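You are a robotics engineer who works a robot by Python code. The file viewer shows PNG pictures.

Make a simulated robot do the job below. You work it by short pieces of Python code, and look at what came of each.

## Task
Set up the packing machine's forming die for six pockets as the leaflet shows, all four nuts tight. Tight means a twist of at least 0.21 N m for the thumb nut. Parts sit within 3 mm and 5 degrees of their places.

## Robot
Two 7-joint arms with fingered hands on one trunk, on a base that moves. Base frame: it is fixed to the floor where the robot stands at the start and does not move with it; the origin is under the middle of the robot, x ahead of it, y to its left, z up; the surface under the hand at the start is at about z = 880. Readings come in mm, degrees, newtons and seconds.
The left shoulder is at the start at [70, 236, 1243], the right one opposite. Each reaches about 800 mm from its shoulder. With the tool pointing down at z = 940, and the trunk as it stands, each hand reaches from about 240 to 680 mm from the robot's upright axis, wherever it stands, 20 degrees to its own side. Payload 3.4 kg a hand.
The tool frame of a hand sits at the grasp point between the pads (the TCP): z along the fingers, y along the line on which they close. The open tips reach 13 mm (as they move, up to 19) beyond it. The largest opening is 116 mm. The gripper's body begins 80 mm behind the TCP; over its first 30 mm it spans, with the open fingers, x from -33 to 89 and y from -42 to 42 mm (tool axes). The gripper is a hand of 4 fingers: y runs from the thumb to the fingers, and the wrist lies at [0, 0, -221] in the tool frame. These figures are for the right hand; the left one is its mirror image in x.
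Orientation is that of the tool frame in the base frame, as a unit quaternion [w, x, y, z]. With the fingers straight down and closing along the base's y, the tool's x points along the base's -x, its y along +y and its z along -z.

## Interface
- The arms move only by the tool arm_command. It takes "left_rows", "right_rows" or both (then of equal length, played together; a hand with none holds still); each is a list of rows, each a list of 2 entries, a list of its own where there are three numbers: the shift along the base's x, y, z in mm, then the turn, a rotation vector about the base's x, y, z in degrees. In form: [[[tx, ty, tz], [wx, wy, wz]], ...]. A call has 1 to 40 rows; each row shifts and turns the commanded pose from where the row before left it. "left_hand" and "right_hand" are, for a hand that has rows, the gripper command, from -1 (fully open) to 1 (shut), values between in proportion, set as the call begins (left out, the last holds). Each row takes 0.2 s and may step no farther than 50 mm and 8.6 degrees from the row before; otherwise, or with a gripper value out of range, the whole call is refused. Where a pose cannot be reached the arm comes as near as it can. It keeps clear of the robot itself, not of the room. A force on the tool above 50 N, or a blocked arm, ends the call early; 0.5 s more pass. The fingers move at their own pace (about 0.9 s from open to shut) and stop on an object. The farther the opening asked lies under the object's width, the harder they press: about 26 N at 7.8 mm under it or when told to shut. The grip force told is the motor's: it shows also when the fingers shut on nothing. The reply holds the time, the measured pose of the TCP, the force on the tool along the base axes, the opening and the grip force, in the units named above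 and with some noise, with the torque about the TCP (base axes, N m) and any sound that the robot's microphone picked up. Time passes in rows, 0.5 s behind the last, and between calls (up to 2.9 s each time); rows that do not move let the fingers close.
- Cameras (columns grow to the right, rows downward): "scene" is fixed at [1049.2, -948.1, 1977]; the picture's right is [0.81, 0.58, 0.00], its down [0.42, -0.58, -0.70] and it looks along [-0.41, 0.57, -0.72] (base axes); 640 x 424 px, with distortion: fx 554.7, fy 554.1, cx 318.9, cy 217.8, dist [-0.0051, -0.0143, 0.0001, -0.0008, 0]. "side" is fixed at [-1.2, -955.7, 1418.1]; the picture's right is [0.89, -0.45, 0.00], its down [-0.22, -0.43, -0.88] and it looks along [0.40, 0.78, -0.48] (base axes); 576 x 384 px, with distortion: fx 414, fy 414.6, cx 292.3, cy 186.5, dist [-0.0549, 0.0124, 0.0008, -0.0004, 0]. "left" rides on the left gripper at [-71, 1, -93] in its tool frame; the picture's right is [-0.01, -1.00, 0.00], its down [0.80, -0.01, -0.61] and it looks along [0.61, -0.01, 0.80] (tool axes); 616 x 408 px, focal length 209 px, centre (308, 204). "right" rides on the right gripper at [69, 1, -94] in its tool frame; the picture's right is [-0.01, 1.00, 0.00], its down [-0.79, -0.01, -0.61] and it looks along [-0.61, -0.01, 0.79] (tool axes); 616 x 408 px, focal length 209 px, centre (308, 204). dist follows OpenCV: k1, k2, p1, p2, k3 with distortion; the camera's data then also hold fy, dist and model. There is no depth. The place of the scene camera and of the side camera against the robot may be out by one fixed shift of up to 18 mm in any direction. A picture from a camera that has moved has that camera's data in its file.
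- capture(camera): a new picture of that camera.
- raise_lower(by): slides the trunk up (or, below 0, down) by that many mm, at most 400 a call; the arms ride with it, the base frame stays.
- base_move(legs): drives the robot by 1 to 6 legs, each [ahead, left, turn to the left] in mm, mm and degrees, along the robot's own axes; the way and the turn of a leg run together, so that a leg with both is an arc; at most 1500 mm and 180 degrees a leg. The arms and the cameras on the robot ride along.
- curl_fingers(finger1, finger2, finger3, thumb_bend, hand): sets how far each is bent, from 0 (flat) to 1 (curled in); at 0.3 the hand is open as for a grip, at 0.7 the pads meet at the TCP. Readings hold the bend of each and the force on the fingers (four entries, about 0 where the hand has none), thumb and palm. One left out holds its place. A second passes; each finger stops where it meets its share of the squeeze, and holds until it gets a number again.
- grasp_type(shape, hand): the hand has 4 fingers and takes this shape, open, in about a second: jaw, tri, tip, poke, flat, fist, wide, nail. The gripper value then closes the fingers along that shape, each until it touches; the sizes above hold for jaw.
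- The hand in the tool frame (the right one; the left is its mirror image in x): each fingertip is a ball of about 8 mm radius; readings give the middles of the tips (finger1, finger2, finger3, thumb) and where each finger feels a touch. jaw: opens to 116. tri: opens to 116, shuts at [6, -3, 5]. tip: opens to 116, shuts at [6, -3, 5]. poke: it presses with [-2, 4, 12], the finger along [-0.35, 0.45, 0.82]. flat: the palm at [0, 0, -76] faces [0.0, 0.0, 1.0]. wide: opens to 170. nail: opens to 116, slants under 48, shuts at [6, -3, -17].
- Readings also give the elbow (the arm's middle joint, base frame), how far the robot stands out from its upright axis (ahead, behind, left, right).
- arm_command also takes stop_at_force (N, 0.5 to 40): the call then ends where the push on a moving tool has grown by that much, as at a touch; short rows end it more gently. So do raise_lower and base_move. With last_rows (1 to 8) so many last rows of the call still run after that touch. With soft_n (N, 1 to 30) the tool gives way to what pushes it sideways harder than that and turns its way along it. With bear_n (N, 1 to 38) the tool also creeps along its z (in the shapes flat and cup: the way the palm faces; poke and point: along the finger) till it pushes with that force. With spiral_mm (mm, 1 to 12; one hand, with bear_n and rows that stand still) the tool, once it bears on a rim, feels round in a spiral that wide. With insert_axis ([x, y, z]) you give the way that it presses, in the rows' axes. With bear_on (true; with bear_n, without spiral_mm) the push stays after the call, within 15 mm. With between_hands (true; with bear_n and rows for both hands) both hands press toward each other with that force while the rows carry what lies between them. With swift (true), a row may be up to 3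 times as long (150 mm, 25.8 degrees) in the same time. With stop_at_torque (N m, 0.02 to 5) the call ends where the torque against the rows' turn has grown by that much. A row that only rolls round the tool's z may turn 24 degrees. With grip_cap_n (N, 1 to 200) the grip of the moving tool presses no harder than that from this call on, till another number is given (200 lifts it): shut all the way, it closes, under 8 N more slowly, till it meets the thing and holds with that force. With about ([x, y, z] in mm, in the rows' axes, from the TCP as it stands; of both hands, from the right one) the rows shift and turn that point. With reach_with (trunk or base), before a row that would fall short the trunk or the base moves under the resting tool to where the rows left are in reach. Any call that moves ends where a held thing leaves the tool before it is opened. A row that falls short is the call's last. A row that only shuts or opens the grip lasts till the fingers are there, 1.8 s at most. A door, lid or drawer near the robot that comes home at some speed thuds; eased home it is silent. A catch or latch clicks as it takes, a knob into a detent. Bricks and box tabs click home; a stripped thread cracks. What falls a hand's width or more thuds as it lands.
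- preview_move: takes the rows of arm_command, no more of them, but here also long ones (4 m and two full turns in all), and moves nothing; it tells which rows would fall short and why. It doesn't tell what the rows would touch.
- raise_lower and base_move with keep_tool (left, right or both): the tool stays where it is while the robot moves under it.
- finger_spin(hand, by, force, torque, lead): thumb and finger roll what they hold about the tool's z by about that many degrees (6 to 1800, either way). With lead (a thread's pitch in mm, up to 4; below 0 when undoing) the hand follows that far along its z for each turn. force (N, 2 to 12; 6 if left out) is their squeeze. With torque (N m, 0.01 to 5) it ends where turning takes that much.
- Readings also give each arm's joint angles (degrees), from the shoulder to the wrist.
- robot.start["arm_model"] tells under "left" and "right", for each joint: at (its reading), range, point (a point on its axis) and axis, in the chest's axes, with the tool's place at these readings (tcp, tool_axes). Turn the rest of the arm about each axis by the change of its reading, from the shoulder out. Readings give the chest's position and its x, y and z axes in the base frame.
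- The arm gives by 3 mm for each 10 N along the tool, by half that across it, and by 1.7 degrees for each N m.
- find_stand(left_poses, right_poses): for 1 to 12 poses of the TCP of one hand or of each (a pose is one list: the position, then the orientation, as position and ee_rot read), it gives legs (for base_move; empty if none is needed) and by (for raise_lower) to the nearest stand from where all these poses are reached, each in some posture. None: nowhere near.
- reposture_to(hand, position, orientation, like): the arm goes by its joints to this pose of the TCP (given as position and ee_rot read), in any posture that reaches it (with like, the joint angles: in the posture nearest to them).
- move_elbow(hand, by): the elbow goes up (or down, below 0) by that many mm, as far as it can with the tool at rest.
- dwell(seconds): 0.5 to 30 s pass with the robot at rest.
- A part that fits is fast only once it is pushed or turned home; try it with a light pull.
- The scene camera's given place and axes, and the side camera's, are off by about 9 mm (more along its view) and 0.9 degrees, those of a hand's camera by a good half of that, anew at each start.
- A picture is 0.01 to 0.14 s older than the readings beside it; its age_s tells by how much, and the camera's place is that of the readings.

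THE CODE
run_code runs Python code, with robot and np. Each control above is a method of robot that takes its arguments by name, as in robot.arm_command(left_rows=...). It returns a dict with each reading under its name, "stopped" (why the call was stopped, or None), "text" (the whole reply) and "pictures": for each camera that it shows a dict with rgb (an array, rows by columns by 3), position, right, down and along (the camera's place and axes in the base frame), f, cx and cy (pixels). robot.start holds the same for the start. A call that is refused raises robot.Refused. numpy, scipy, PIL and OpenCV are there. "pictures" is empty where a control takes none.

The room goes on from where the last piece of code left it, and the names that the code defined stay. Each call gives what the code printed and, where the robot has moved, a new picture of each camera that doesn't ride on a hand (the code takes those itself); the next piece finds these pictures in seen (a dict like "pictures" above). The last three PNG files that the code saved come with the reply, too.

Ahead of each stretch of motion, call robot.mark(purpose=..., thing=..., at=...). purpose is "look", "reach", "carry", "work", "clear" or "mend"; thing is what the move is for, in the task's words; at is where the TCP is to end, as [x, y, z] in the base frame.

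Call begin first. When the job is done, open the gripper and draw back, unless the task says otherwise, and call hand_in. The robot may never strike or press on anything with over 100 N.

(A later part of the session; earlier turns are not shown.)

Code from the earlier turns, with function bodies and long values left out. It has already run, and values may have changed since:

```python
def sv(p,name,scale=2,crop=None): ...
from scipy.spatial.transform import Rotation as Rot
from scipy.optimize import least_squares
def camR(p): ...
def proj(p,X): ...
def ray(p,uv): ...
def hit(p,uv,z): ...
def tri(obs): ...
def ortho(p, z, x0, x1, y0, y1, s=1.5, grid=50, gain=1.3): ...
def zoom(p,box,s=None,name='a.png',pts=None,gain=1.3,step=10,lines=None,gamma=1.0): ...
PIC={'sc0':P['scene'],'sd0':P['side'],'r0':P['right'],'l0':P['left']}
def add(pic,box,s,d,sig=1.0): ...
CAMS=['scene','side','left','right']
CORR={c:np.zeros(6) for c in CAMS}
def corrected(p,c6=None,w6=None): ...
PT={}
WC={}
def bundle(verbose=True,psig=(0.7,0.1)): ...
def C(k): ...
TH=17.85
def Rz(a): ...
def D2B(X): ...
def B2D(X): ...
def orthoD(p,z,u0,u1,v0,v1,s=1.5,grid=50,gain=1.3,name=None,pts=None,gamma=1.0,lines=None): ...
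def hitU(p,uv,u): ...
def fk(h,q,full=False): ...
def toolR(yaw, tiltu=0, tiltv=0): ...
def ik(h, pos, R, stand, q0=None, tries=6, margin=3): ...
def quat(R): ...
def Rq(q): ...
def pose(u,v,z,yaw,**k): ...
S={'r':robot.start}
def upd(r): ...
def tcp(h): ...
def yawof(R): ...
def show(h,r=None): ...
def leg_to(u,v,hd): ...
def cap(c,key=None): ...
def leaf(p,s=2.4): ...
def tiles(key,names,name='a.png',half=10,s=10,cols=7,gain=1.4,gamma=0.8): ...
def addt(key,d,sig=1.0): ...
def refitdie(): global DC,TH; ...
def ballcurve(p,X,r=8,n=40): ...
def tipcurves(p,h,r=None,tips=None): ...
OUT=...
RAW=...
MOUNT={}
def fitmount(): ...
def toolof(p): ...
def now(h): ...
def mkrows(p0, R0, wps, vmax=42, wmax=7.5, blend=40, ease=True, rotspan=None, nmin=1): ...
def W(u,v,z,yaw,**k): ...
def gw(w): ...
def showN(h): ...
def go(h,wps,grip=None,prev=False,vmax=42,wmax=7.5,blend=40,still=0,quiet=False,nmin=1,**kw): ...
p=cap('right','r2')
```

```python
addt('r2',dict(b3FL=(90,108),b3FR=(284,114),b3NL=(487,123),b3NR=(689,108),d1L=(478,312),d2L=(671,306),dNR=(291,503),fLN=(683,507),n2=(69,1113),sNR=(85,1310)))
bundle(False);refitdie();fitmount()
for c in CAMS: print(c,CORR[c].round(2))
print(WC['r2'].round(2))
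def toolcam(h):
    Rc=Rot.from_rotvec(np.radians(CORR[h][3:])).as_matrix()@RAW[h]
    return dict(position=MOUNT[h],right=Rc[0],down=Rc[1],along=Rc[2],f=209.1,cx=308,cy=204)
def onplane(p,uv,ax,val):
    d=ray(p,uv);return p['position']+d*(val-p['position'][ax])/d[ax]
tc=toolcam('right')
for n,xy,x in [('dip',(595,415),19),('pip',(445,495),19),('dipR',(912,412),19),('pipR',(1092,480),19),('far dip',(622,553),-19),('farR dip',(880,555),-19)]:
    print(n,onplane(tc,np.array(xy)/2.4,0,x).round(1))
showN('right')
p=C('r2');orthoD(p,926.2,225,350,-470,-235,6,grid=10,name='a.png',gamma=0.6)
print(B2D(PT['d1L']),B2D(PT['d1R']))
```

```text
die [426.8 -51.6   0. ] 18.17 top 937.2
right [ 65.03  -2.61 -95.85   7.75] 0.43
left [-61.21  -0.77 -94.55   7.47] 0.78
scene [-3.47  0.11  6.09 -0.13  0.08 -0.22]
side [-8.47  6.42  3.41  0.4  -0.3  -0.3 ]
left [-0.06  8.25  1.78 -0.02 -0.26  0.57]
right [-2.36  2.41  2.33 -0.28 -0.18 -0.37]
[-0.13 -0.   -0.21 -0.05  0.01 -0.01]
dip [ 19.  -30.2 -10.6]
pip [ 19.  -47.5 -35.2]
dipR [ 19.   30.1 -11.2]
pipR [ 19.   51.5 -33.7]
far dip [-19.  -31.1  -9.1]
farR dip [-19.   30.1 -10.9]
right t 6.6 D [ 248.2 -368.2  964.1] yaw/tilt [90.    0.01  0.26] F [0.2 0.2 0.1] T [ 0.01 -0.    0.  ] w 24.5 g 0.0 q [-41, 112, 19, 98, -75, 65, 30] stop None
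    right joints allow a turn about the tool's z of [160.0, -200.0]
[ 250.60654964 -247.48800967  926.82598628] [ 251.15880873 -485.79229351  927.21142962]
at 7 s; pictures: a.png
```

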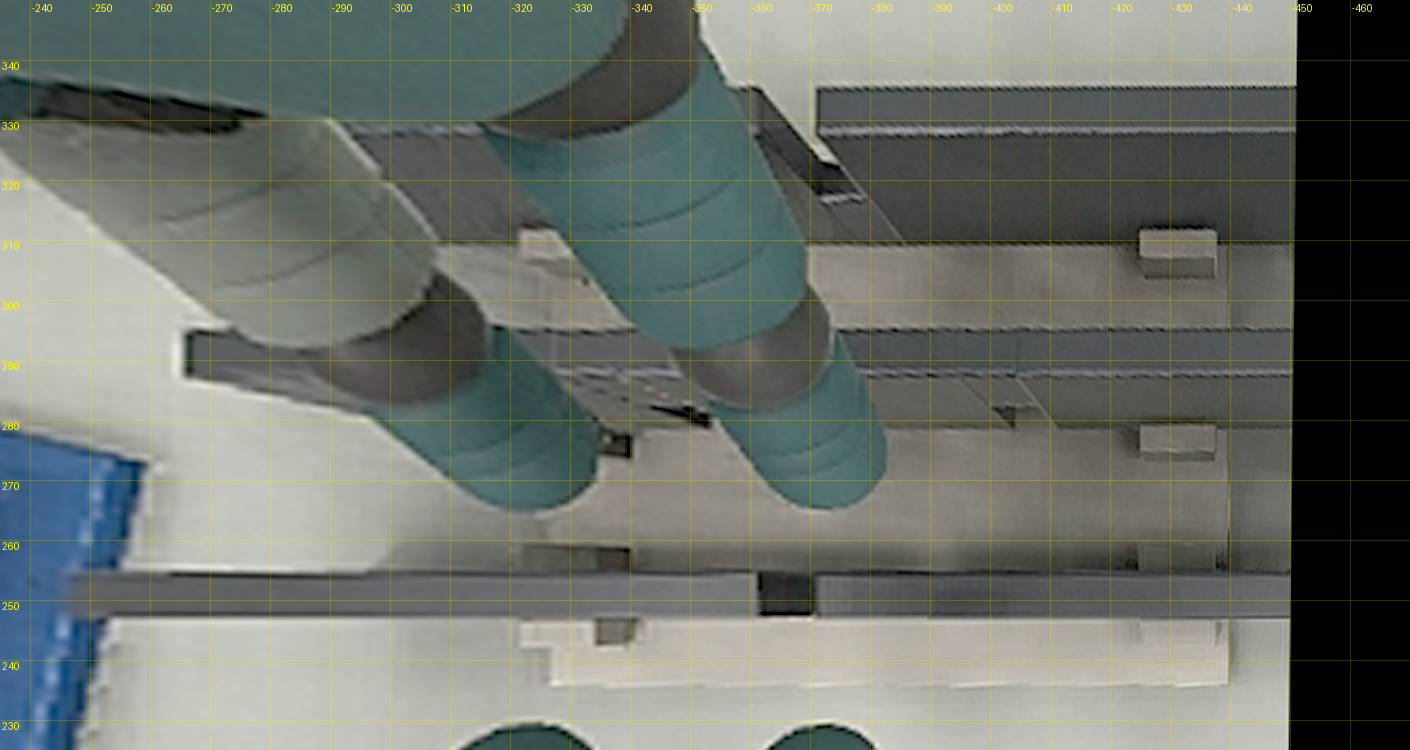

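```python
robot.mark(purpose='reach',thing='first long divider',at=D2B([251,-366.3,922.5]).tolist())
go('right',[W(251,-366.3,945,90),W(251,-366.3,922.5,90)],grip=gw(17),vmax=14)
r=upd(robot.arm_command(right_rows=[[[0,0,0],[0,0,0]]],right_hand=1));showN('right');print(r['right_fingertips'],r['right_finger forces'])
p=cap('right','r3');zoom(p,(0,0,616,408),2.4,'a.png',step=0)
```

```text
right t 8.4 D [ 252.2 -364.9  923.9] yaw/tilt [90.03  0.05  0.28] F [0.7 0.2 0.4] T [-0.02 -0.03  0.02] w 17.6 g 0.0 q [-50, 115, 21, 95, -74, 58, 30] stop None
    right joints allow a turn about the tool's z of [160.0, -200.0]
right t 9.6 D [ 251.4 -367.   923.2] yaw/tilt [90.09 -0.08  0.35] F [-0.7  0.3  0. ] T [-0.02  0.03  0.05] w 4.7 g 26.0 q [-50, 115, 21, 95, -74, 58, 30] stop None
    right_mean force [-0.2, -0.08, 0.13]
    right_touch [[19.0, 4.4, 4.3], [-18.5, 4.1, 5.2], [-18.5, -3.9, 3.4], [19.2, -3.7, 2.6]]
    right joints allow a turn about the tool's z of [160.0, -200.0]
[[19.4, 8.7, 4.5], [-18.8, 8.6, 5.4], [-19.0, -9.1, 3.8], [19.0, -7.9, 2.7]] [23.9, 24.2, 22.4, 0.1, 25.0, 0.0]
at 10 s; pictures: scene, side, a.png
```

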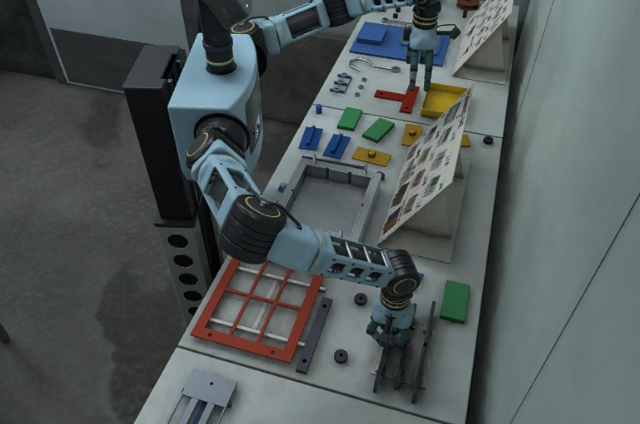

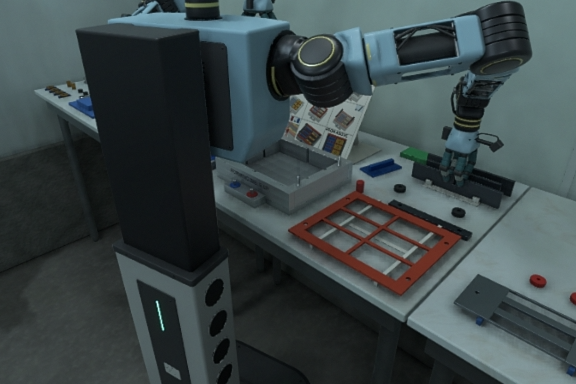

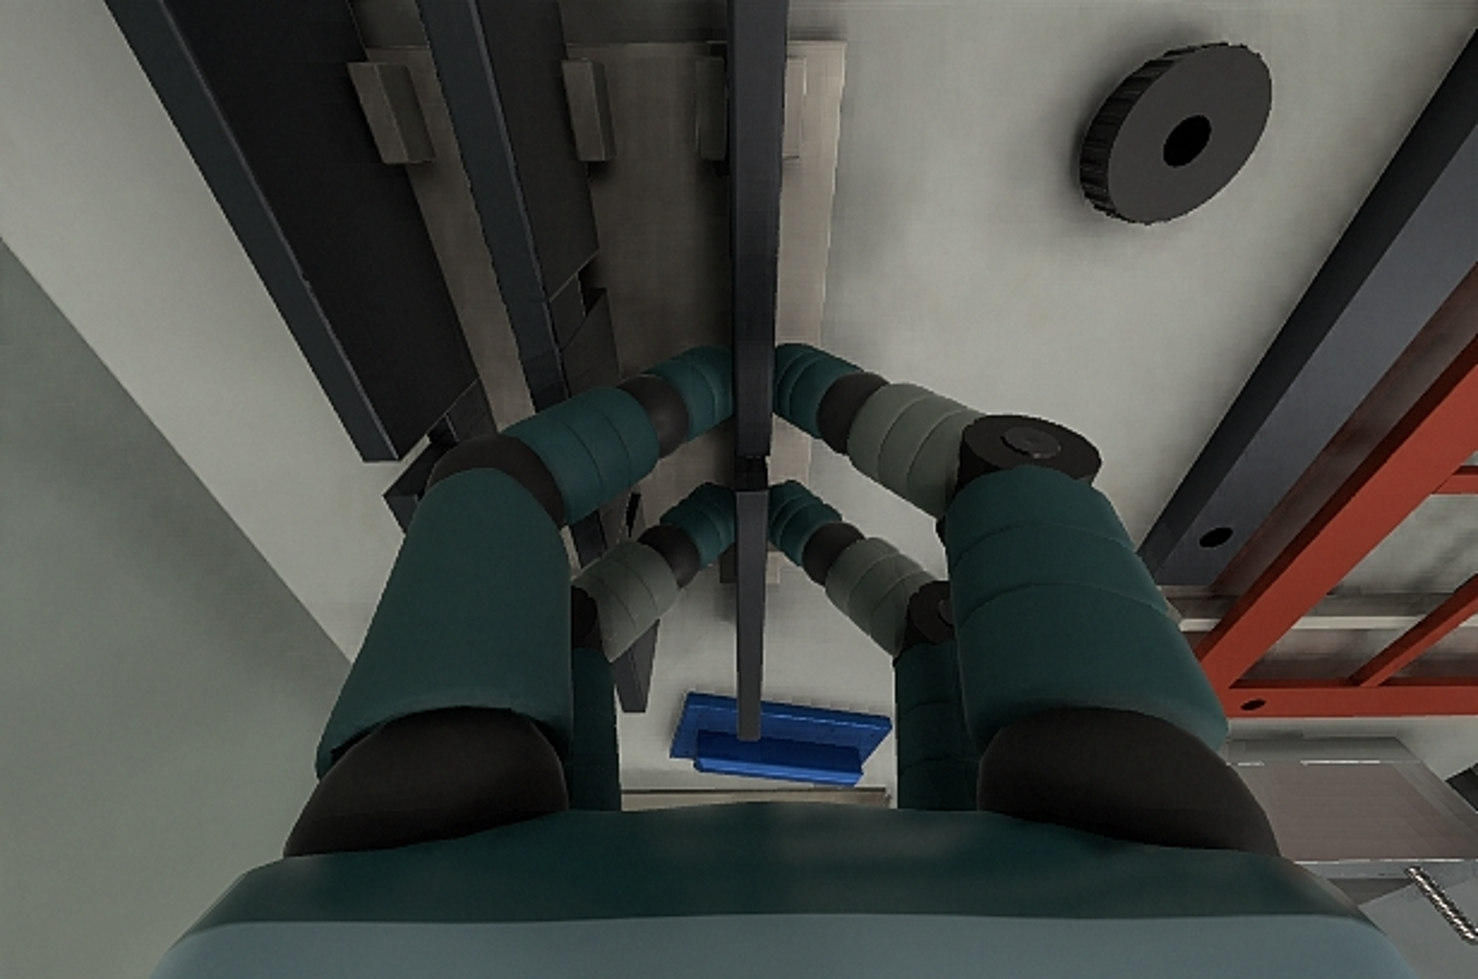

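```python
CMD={}
def meas(h):
    p,R=now(h);return p,R
CMD['right']=W(251.5,-366.2,923.3,90)[0],now('right')[1]
CMD['left']=now('left')
def fuse(h,k=0.3):
    p,R=now(h);p0,R0=CMD[h]
    if np.linalg.norm(p-p0)>5: k=1
    dr=Rot.from_matrix(R@R0.T).as_rotvec();kr=1 if np.linalg.norm(dr)>np.radians(1) else 0.6
    CMD[h]=(p0+k*(p-p0),Rot.from_rotvec(kr*dr).as_matrix()@R0)
def applyrows(h,rows):
    p,R=CMD[h]
    for t,w in rows: p=p+np.array(t);R=Rot.from_rotvec(np.radians(w)).as_matrix()@R
    CMD[h]=(p,R)
def go(h,wps,grip=None,prev=False,vmax=42,wmax=7.5,blend=40,still=0,quiet=False,nmin=1,pre=0,**kw):
    p,R=CMD[h];Z=[[[0,0,0],[0,0,0]]];rows=Z*pre+(mkrows(p,R,wps,vmax,wmax,blend,nmin=nmin) if wps else [])+Z*still
    if prev:
        print(len(rows),robot.preview_move(**{h+'_rows':rows})['text']);return
    a={h+'_rows':rows}
    if grip is not None: a[h+'_hand']=grip
    r=upd(robot.arm_command(**a,**kw));applyrows(h,rows);fuse(h,1 if (r['stopped'] or 'bear_n' in kw) else 0.3)
    if not quiet: showN(h)
    return r
def showN(h):
    p,R=now(h);r=S['r']
    print(h,'t',r['clock'],'D',B2D(p).round(1),'est',B2D(CMD[h][0]).round(1),'yaw/tilt',yawof(R).round(2),'F',(np.array(r.get(h+'_mean force',r[h+'_contact_force']))@Rz(TH)).round(1),'T',(np.array(r[h+'_wrist_torque'])@Rz(TH)).round(2),'w',r[h+'_width'],'g',r[h+'_gripper_force'],'q',np.round(r[h+'_joint angles']).astype(int).tolist(),'stop',r['stopped'])
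    for k in r:
        if 'joints allow' in k or k.endswith('mean force') or k.endswith('_touch'): continue
        if k not in robot.start: print('   ',k,r[k])
wps=[W(251.3,-366.2,975,90),W(200,-300,1017,90),W(42,-15,1017,90),W(33.3,0,986,90)]
go('right',wps,prev=True)
robot.mark(purpose='carry',thing='first long divider',at=D2B([33.3,0,933]).tolist())
go('right',wps,vmax=36,blend=25)
p=cap('right','r4');zoom(p,(0,0,616,408),2.4,'a.png',step=0)
p=cap('left','l4');zoom(p,(300,100,616,300),4,'b.png',step=0)
```

```text
14 right hand would fall short: row 12, 13, 14 (row 12: joint 1, 2 at its end (1 is at the shoulder); short by 34.0 mm and 0.0 degrees; another posture of the arm reaches the last pose; with reach_with the robot looks for a place from which the rows are in reach)
right fingertips at the last pose, as now bent (base frame): [[455.0, -61.0, 984.0], [443.0, -25.0, 983.0], [460.0, -19.0, 984.0], [471.0, -55.0, 985.0]]
right t 13.7 D [  57.7  -44.4 1019. ] est [  57.7  -44.4 1019. ] yaw/tilt [89.71  0.07 -0.17] F [-0.2  0.5 -2.1] T [ 0.01 -0.03 -0.01] w 5.0 g 26.3 q [-66, 146, 68, 127, -79, 72, 103] stop None
    right hand out of reach, approached as far as the arm can row 14 (row 14: joint 1, 2 at its end (1 is at the shoulder); short by 36.0 mm and 0.0 degrees)
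at 14 s; pictures: scene, side, a.png, b.png
```

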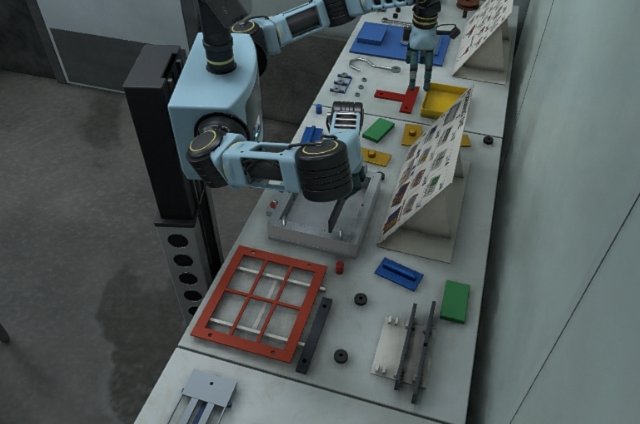

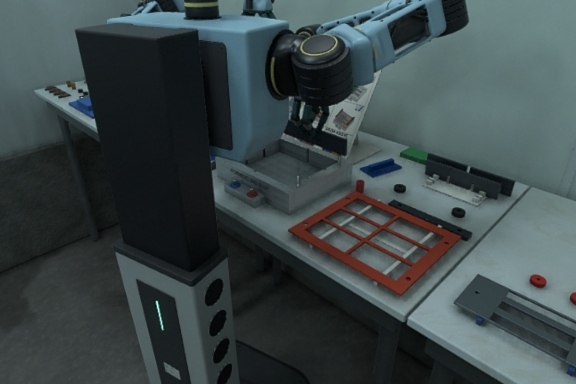

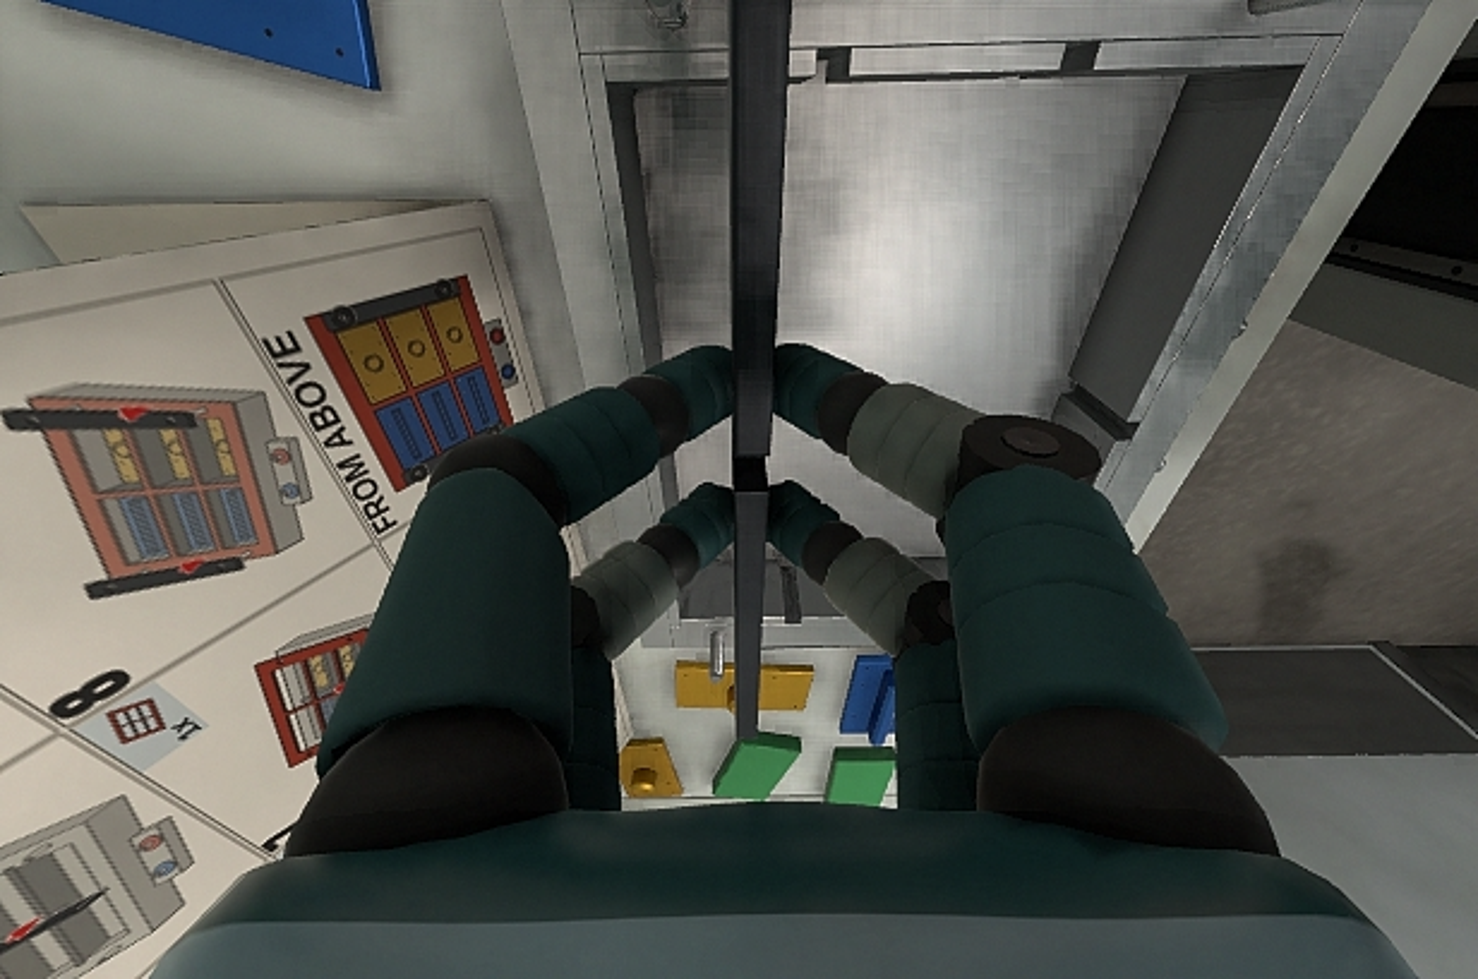

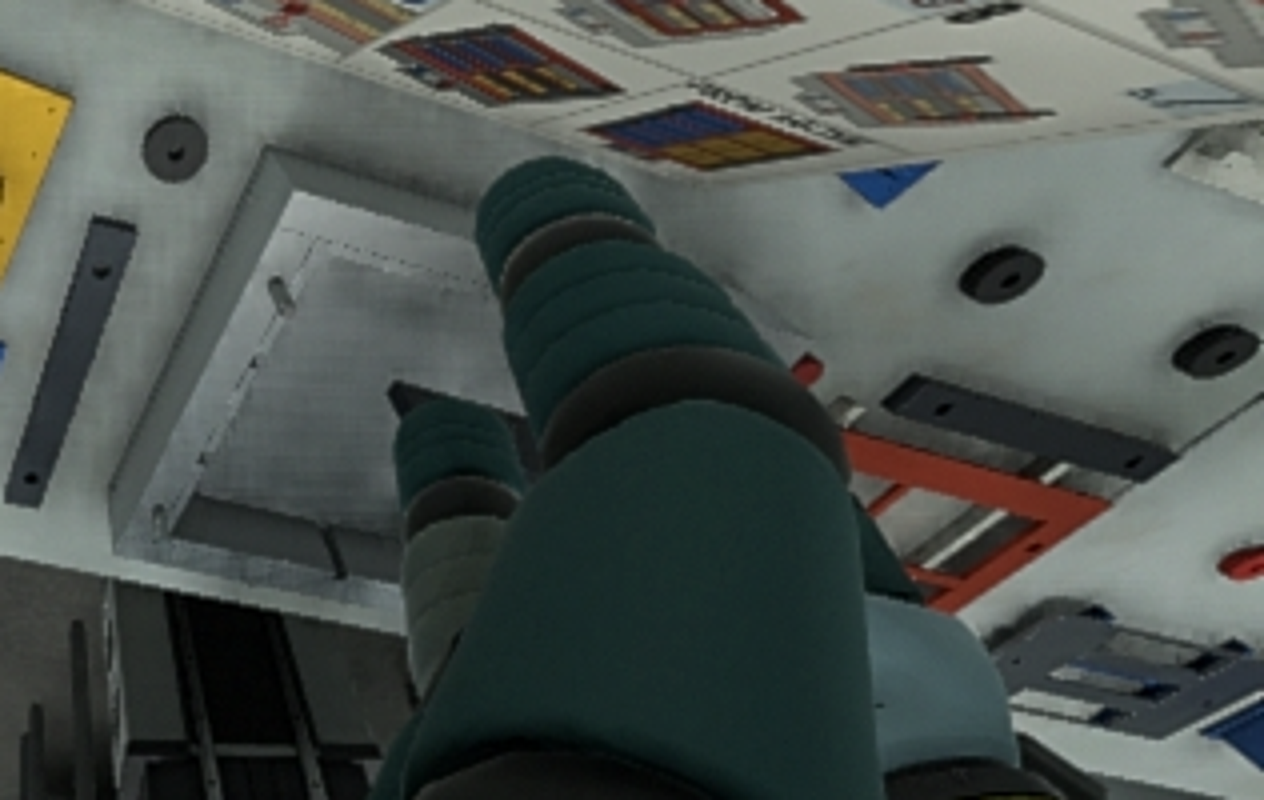

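```python
def stand():
    r=S['r'];c=B2D(r['chest position']);a=r['chest axes'][0];return (c[0],c[1],np.degrees(np.arctan2(a[1],a[0]))-TH,c[2])
st=stand();print(np.round(st,1),S['r']['right_elbow'])
qr=np.array(S['r']['right_joint angles'])
for dz in (0,-50,-100,-140):
  for du,dv,dh in ((0,0,0),(0,60,0),(-40,40,0),(0,100,0)):
    s2=(st[0]+du,st[1]+dv,st[2]+dh,st[3]+dz)
    print(dz,du,dv,[ (round(e,1),q.round().astype(int).tolist()) for e,q in [ik('right',*W(33.3,0,z,90),s2,q0=qr,tries=1,margin=2) for z in (990,930)]])
```

```text
[-288.   -55.    14.8 1242.6] [615.5, -337.7, 1331.3]
0 0 0 [(np.float64(44.0), [-64, 145, 62, 132, -83, 58, 105]), (np.float64(64.2), [-64, 145, 50, 133, -91, 47, 106])]
0 0 60 [(np.float64(5.0), [-64, 145, 60, 133, -83, 65, 106]), (np.float64(25.9), [-64, 145, 48, 134, -93, 52, 107])]
0 -40 40 [(np.float64(15.1), [-64, 145, 59, 126, -81, 63, 98]), (np.float64(35.7), [-64, 145, 48, 128, -89, 50, 99])]
0 0 100 [(np.float64(0.0), [-64, 136, 59, 139, -87, 68, 104]), (np.float64(1.7), [-64, 145, 45, 136, -95, 55, 109])]
-50 0 0 [(np.float64(32.9), [-64, 145, 71, 130, -76, 68, 104]), (np.float64(46.8), [-64, 145, 60, 132, -84, 56, 105])]
-50 0 60 [(np.float64(0.0), [-62, 143, 69, 133, -76, 73, 104]), (np.float64(7.9), [-64, 145, 58, 134, -85, 62, 106])]
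-50 -40 40 [(np.float64(3.9), [-64, 145, 69, 124, -75, 73, 97]), (np.float64(18.0), [-64, 145, 57, 126, -82, 61, 98])]
-50 0 100 [(np.float64(0.0), [-61, 133, 67, 139, -77, 75, 101]), (np.float64(0.0), [-64, 138, 56, 138, -88, 66, 105])]
-100 0 0 [(np.float64(26.9), [-64, 145, 80, 127, -70, 76, 103]), (np.float64(34.7), [-64, 145, 69, 130, -77, 66, 104])]
-100 0 60 [(np.float64(0.0), [-57, 142, 74, 131, -67, 78, 101]), (np.float64(0.0), [-63, 143, 68, 133, -77, 72, 105])]
-100 -40 40 [(np.float64(0.0), [-60, 145, 74, 121, -68, 80, 96]), (np.float64(5.7), [-64, 145, 67, 124, -76, 71, 98])]
-100 0 100 [(np.float64(0.0), [-54, 132, 72, 137, -67, 80, 98]), (np.float64(0.0), [-61, 134, 65, 139, -79, 74, 102])]
-140 0 0 [(np.float64(25.6), [-64, 145, 87, 124, -66, 83, 103]), (np.float64(28.7), [-64, 145, 77, 128, -72, 73, 104])]
-140 0 60 [(np.float64(0.0), [-54, 141, 79, 128, -60, 83, 99]), (np.float64(0.0), [-60, 142, 73, 132, -70, 76, 103])]
-140 -40 40 [(np.float64(0.0), [-57, 145, 78, 119, -63, 84, 94]), (np.float64(0.0), [-63, 145, 74, 122, -72, 78, 97])]
-140 0 100 [(np.float64(0.0), [-51, 132, 76, 134, -60, 84, 96]), (np.float64(0.0), [-58, 132, 71, 138, -71, 78, 99])]
at 14 s; pictures: none, as the robot has not moved
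```

```python
for s2 in [(-325,35,25,1243),(-325,50,25,1243)]:
    print(s2,[ (round(e,1),q.round().astype(int).tolist()) for e,q in [ik('right',*W(u,0,z,90),s2,q0=qr,tries=1,margin=2) for u,z in ((33.3,990),(33.3,930),(-33.3,930))]])
    for t in [(332,-367,922,90),(332,-367,990,90),(33,0,930,90),(-33,0,930,90),(-33,0,1000,90),(0,0,930,180),(380,-203,895,90),(66,59,945,90),(236,-157,900,76),(66,59,922,90)]:
        e,q=ik('right',*W(*t),s2,q0=np.array([50,40,-55,90,-115,95,60.]),tries=1);print('  R',t,round(e,1),q.round())
    for t in [(-52,436,895,90),(53,404,895,73),(-145,300,900,95),(-53,290,900,90),(-66,59,945,90),(-66,59,922,90),(0,59,922,90),(-66,59,945,-90),(-52,436,895,-90),(-145,300,900,-85)]:
        e,q=ik('left',*W(*t),s2,q0=np.array([70,36,-70,90,-95,100,-20.]),tries=1);print('  L',t,round(e,1),q.round())
```

```text
(-325, 35, 25, 1243) [(np.float64(0.0), [-63, 121, 55, 140, -90, 72, 102]), (np.float64(0.0), [-64, 129, 42, 137, -99, 60, 107]), (np.float64(16.5), [-64, 141, 42, 142, -98, 57, 121])]
  R (332, -367, 922, 90) 0.0 [  41.   66.  -30.   48. -112.   88.   -2.]
  R (332, -367, 990, 90) 0.0 [  46.   69.  -28.   53. -114.   97.   -1.]
  R (33, 0, 930, 90) 0.0 [  36.   58.  -57.  137. -118.   98.   94.]
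  R (-33, 0, 930, 90) 19.5 [  24.   46.  -52.  141. -126.  112.   99.]
  R (-33, 0, 1000, 90) 31.4 [ 92.  53. -98. 141. -88.  88. 113.]
  R (0, 0, 930, 180) 4.8 [  54.   60.  -78.  141. -115.   92.   14.]
  R (380, -203, 895, 90) 0.0 [  58.   46.  -47.   40. -118.   85.   12.]
  R (66, 59, 945, 90) 0.0 [  44.   44.  -57.  124. -118.  105.   92.]
  R (236, -157, 900, 76) 0.0 [  24.   70.  -33.   99. -109.   86.   59.]
  R (66, 59, 922, 90) 0.0 [  41.   44.  -58.  123. -121.  103.   91.]
  L (-52, 436, 895, 90) 0.0 [  55.   60.  -72.  112. -111.   84.   25.]
  L (53, 404, 895, 73) 0.0 [  63.   38.  -76.   88. -110.   86.    6.]
  L (-145, 300, 900, 95) 0.0 [  47.   59.  -78.  140. -123.   90.   59.]
  L (-53, 290, 900, 90) 0.0 [  53.   43.  -75.  121. -119.   94.   49.]
  L (-66, 59, 945, 90) 0.0 [  78.   -1.  -97.  110. -103.   88.   87.]
  L (-66, 59, 922, 90) 0.0 [  76.   -1. -100.  109. -106.   86.   87.]
  L (0, 59, 922, 90) 0.0 [  65.   -4.  -88.   94. -115.   95.   71.]
  L (-66, 59, 945, -90) 0.0 [  74.   -0.  -94.  110. -107.   92.  -94.]
  L (-52, 436, 895, -90) 0.0 [  72.   61.  -92.  112. -105.   77. -153.]
  L (-145, 300, 900, -85) 0.0 [  65.   60.  -96.  140. -119.   83. -117.]
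(-325, 50, 25, 1243) [(np.float64(1.1), [-64, 116, 56, 142, -91, 75, 100]), (np.float64(0.0), [-64, 124, 41, 139, -101, 62, 104]), (np.float64(23.5), [-64, 138, 41, 142, -97, 58, 117])]
  R (332, -367, 922, 90) 0.0 [  43.   65.  -30.   44. -113.   88.   -6.]
  R (332, -367, 990, 90) 0.0 [  48.   69.  -28.   49. -116.   97.   -4.]
  R (33, 0, 930, 90) 0.0 [  37.   63.  -58.  139. -117.   95.   93.]
  R (-33, 0, 930, 90) 26.5 [  60.   58.  -86.  141. -111.   92.  108.]
  R (-33, 0, 1000, 90) 38.8 [  95.   56. -101.  141.  -86.   87.  110.]
  R (0, 0, 930, 180) 11.1 [  71.   64.  -94.  141. -110.   85.   14.]
  R (380, -203, 895, 90) 0.0 [  58.   47.  -47.   39. -117.   85.   10.]
  R (66, 59, 945, 90) 0.0 [  42.   47.  -56.  127. -117.  104.   92.]
  R (236, -157, 900, 76) 0.0 [  20.   71.  -30.   99. -109.   85.   57.]
  R (66, 59, 922, 90) 0.0 [  40.   47.  -57.  125. -121.  102.   90.]
  L (-52, 436, 895, 90) 0.0 [  54.   59.  -72.  113. -112.   85.   27.]
  L (53, 404, 895, 73) 0.0 [  62.   37.  -75.   90. -112.   87.    8.]
  L (-145, 300, 900, 95) 0.0 [  47.   56.  -79.  140. -124.   92.   61.]
  L (-53, 290, 900, 90) 0.0 [  53.   40.  -76.  121. -120.   94.   51.]
  L (-66, 59, 945, 90) 0.0 [  79.   -4.  -97.  108. -103.   87.   88.]
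  L (-66, 59, 922, 90) 0.0 [  78.   -4. -101.  107. -105.   84.   88.]
  L (0, 59, 922, 90) 0.0 [  57.   -7.  -83.   92. -123.  101.   69.]
  L (-66, 59, 945, -90) 0.0 [  74.   -4.  -94.  108. -107.   92.  -93.]
  L (-52, 436, 895, -90) 0.0 [  67.   60.  -87.  113. -107.   79. -151.]
  L (-145, 300, 900, -85) 0.0 [  66.   56.  -97.  140. -119.   83. -113.]
at 14 s; pictures: none, as the robot has not moved
```

```python
qn=np.array([50,40,-55,90,-115,95,60.]);ql=np.array([70,36,-70,90,-95,100,-20.])
for s2 in [(-328,0,25,1243),(-328,10,25,1243),(-345,-10,30,1243),(-345,-25,30,1243),(-360,-30,35,1243),(-360,-50,35,1243)]:
    a=[round(ik('right',*W(33.3,0,z,90),s2,q0=qr,tries=1,margin=1)[0],1) for z in (1000,930)]
    b=[(lambda e,q:(round(e,1),int(q[3])))(*ik('right',*W(*t),s2,q0=qn,tries=1)) for t in [(332,-367,922,90),(-33,0,930,90),(-33,0,990,90),(0,0,930,180),(0,0,990,180),(380,-203,895,90)]]
    c=[(lambda e,q:(round(e,1),int(q[1]),int(q[3])))(*ik('left',*W(*t),s2,q0=ql,tries=1)) for t in [(-145,300,900,95),(-66,59,922,90),(0,59,922,90)]]
    print(s2,str((a,b,c)).replace('np.float64',''))
```

```text
(-328, 0, 25, 1243) ([(0.0), (0.0)], [((0.0), 53), ((0.7), 140), ((11.1), 140), ((0.0), 136), ((0.0), 140), ((0.0), 39)], [((0.0), 65, 138), ((0.0), 6, 113), ((0.0), 2, 97)])
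(-328, 10, 25, 1243) ([(0.0), (0.0)], [((0.0), 51), ((5.9), 140), ((16.5), 140), ((0.0), 138), ((2.3), 140), ((0.0), 39)], [((0.0), 63, 138), ((0.0), 4, 111), ((0.0), 0, 96)])
(-345, -10, 30, 1243) ([(0.0), (0.0)], [((0.0), 52), ((2.6), 140), ((13.1), 140), ((0.0), 137), ((0.0), 140), ((0.0), 38)], [((0.0), 56, 130), ((0.0), 2, 106), ((0.0), -3, 89)])
(-345, -25, 30, 1243) ([(0.0), (0.0)], [((0.0), 54), ((0.0), 139), ((5.0), 140), ((0.0), 135), ((0.0), 138), ((0.0), 38)], [((0.0), 58, 129), ((0.0), 5, 108), ((0.0), -1, 91)])
(-360, -30, 35, 1243) ([(0.0), (0.0)], [((0.0), 52), ((0.2), 140), ((10.6), 140), ((0.0), 136), ((0.0), 139), ((0.0), 37)], [((0.0), 48, 121), ((0.0), 0, 100), ((0.0), -8, 81)])
(-360, -50, 35, 1243) ([(0.0), (0.0)], [((0.0), 55), ((0.0), 137), ((0.0), 140), ((0.0), 133), ((0.0), 136), ((0.0), 38)], [((0.0), 50, 119), ((0.0), 3, 102), ((0.0), -4, 83)])
at 14 s; pictures: none, as the robot has not moved
```

```python
def leg_to(u,v,hd):
    st=stand();h=st[2];d=(Rz(h).T@np.array([u-st[0],v-st[1],0]))[:2];th=np.radians(hd-h)
    if abs(th)>1e-3:
        V=np.array([[np.sin(th),-(1-np.cos(th))],[1-np.cos(th),np.sin(th)]])/th;d=np.linalg.solve(V,d)
    return [round(float(d[0]),1),round(float(d[1]),1),round(float(np.degrees(th)),2)]
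_go=go
def go(h,wps,grip=None,vmax=42,wmax=7.5,blend=40,force=False,nmin=1,**kw):
    if wps and not force:
        p,R=CMD[h];t=robot.preview_move(**{h+'_rows':mkrows(p,R,wps,vmax,wmax,blend,nmin=nmin)})['text']
        if 'every row is in reach' not in t: raise RuntimeError('not moved: '+t)
    return _go(h,wps,grip=grip,vmax=vmax,wmax=wmax,blend=blend,nmin=nmin,**kw)
L=leg_to(-343,-28,30);print(L)
robot.mark(purpose='carry',thing='first long divider',at=D2B([33.3,0,933]).tolist())
r=upd(robot.base_move(legs=[L],keep_tool='right'));fuse('right',0.7);fuse('left',1);showN('right');print(np.round(stand(),1))
go('right',[W(38,-10,1008,90),W(33.3,0,985,90)],vmax=30,blend=20)
p=cap('right','r5');zoom(p,(0,0,616,408),2.4,'a.png',step=0)
p=cap('left','l5');zoom(p,(0,0,616,408),2.4,'b.png',step=0)
```

```text
[-40.7, 46.0, 15.17]
right t 16.6 D [  58.5  -47.5 1018.9] est [  58.3  -46.6 1019. ] yaw/tilt [89.8   0.11  0.16] F [ 0.4  0.1 -2.7] T [-0.    0.02  0.02] w 5.0 g 25.6 q [-59, 114, 57, 136, -85, 78, 97] stop None
[-340.   -28.7   29.8 1245.3]
right t 17.8 D [ 34.3  -0.9 985.7] est [ 33.6  -0.3 985.2] yaw/tilt [89.79  0.21 -0.1 ] F [ 0.7  0.2 -1.8] T [-0.03 -0.01 -0.04] w 5.0 g 26.0 q [-54, 135, 46, 133, -83, 62, 107] stop None
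at 18 s; pictures: scene, side, a.png, b.png
```

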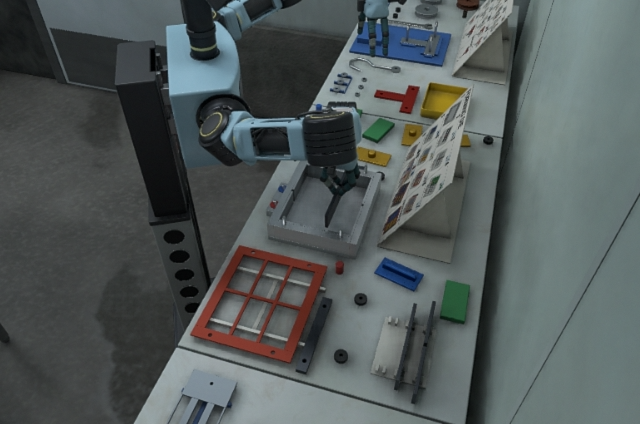

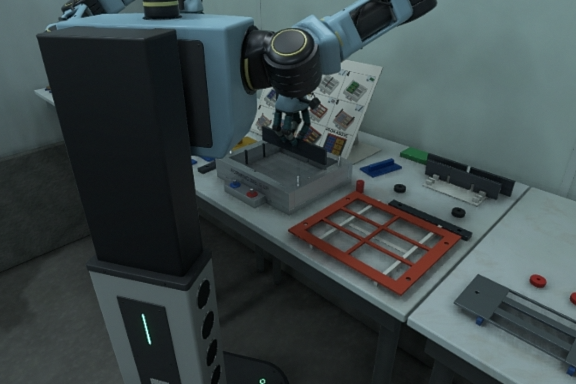

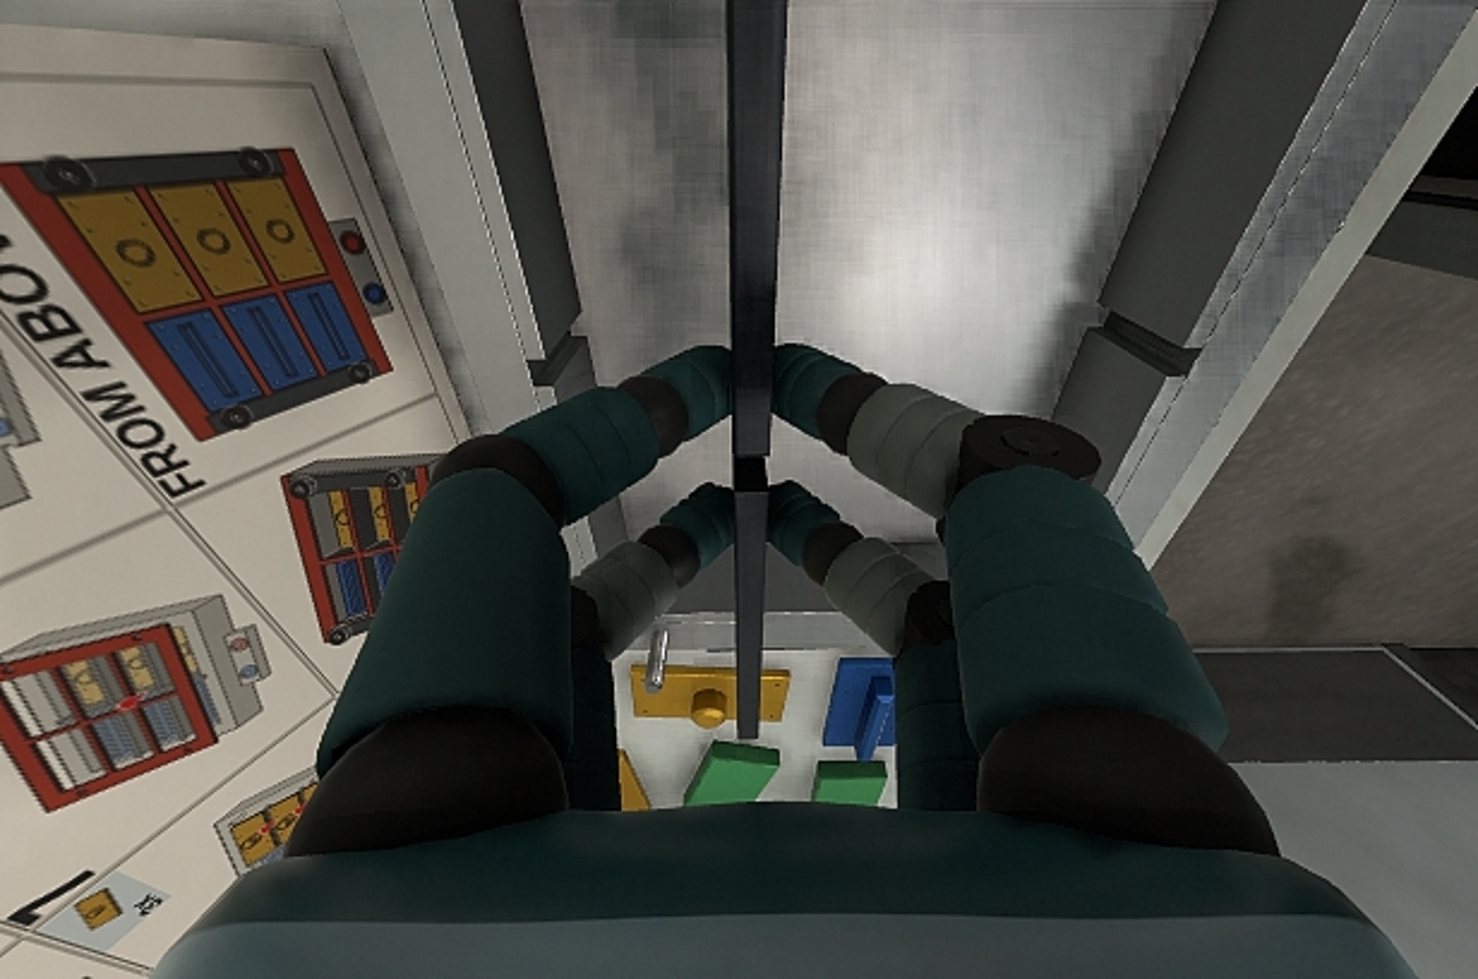

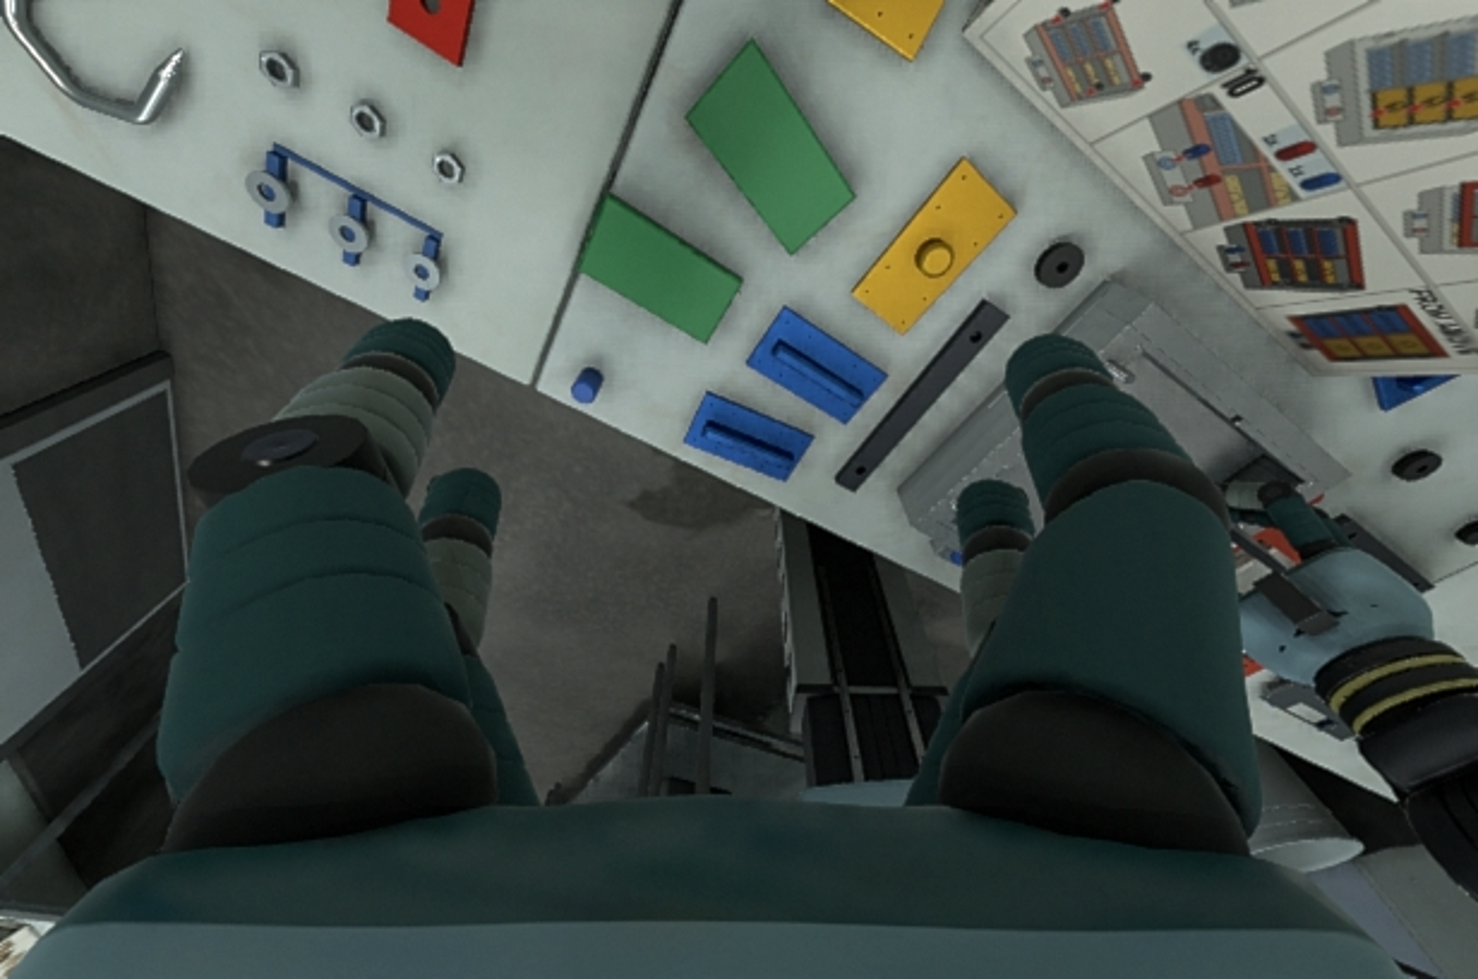

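```python
from scipy.ndimage import map_coordinates,gaussian_filter
ZT=937.2
tiles('r4',[n for n in PT],'c.png') if False else None
p=C('r5');a=orthoD(p,ZT,-130,130,-100,150,4.5,grid=10,name='a.png',gamma=0.7)
p=C('r4');a=orthoD(p,ZT,-130,130,-150,150,4.5,grid=10,name='b.png',gamma=0.7)
zoom(PIC['r5'],(280,0,350,320),4,'c.png',gamma=0.5)
```

```text
at 18 s; pictures: a.png, b.png, c.png
```

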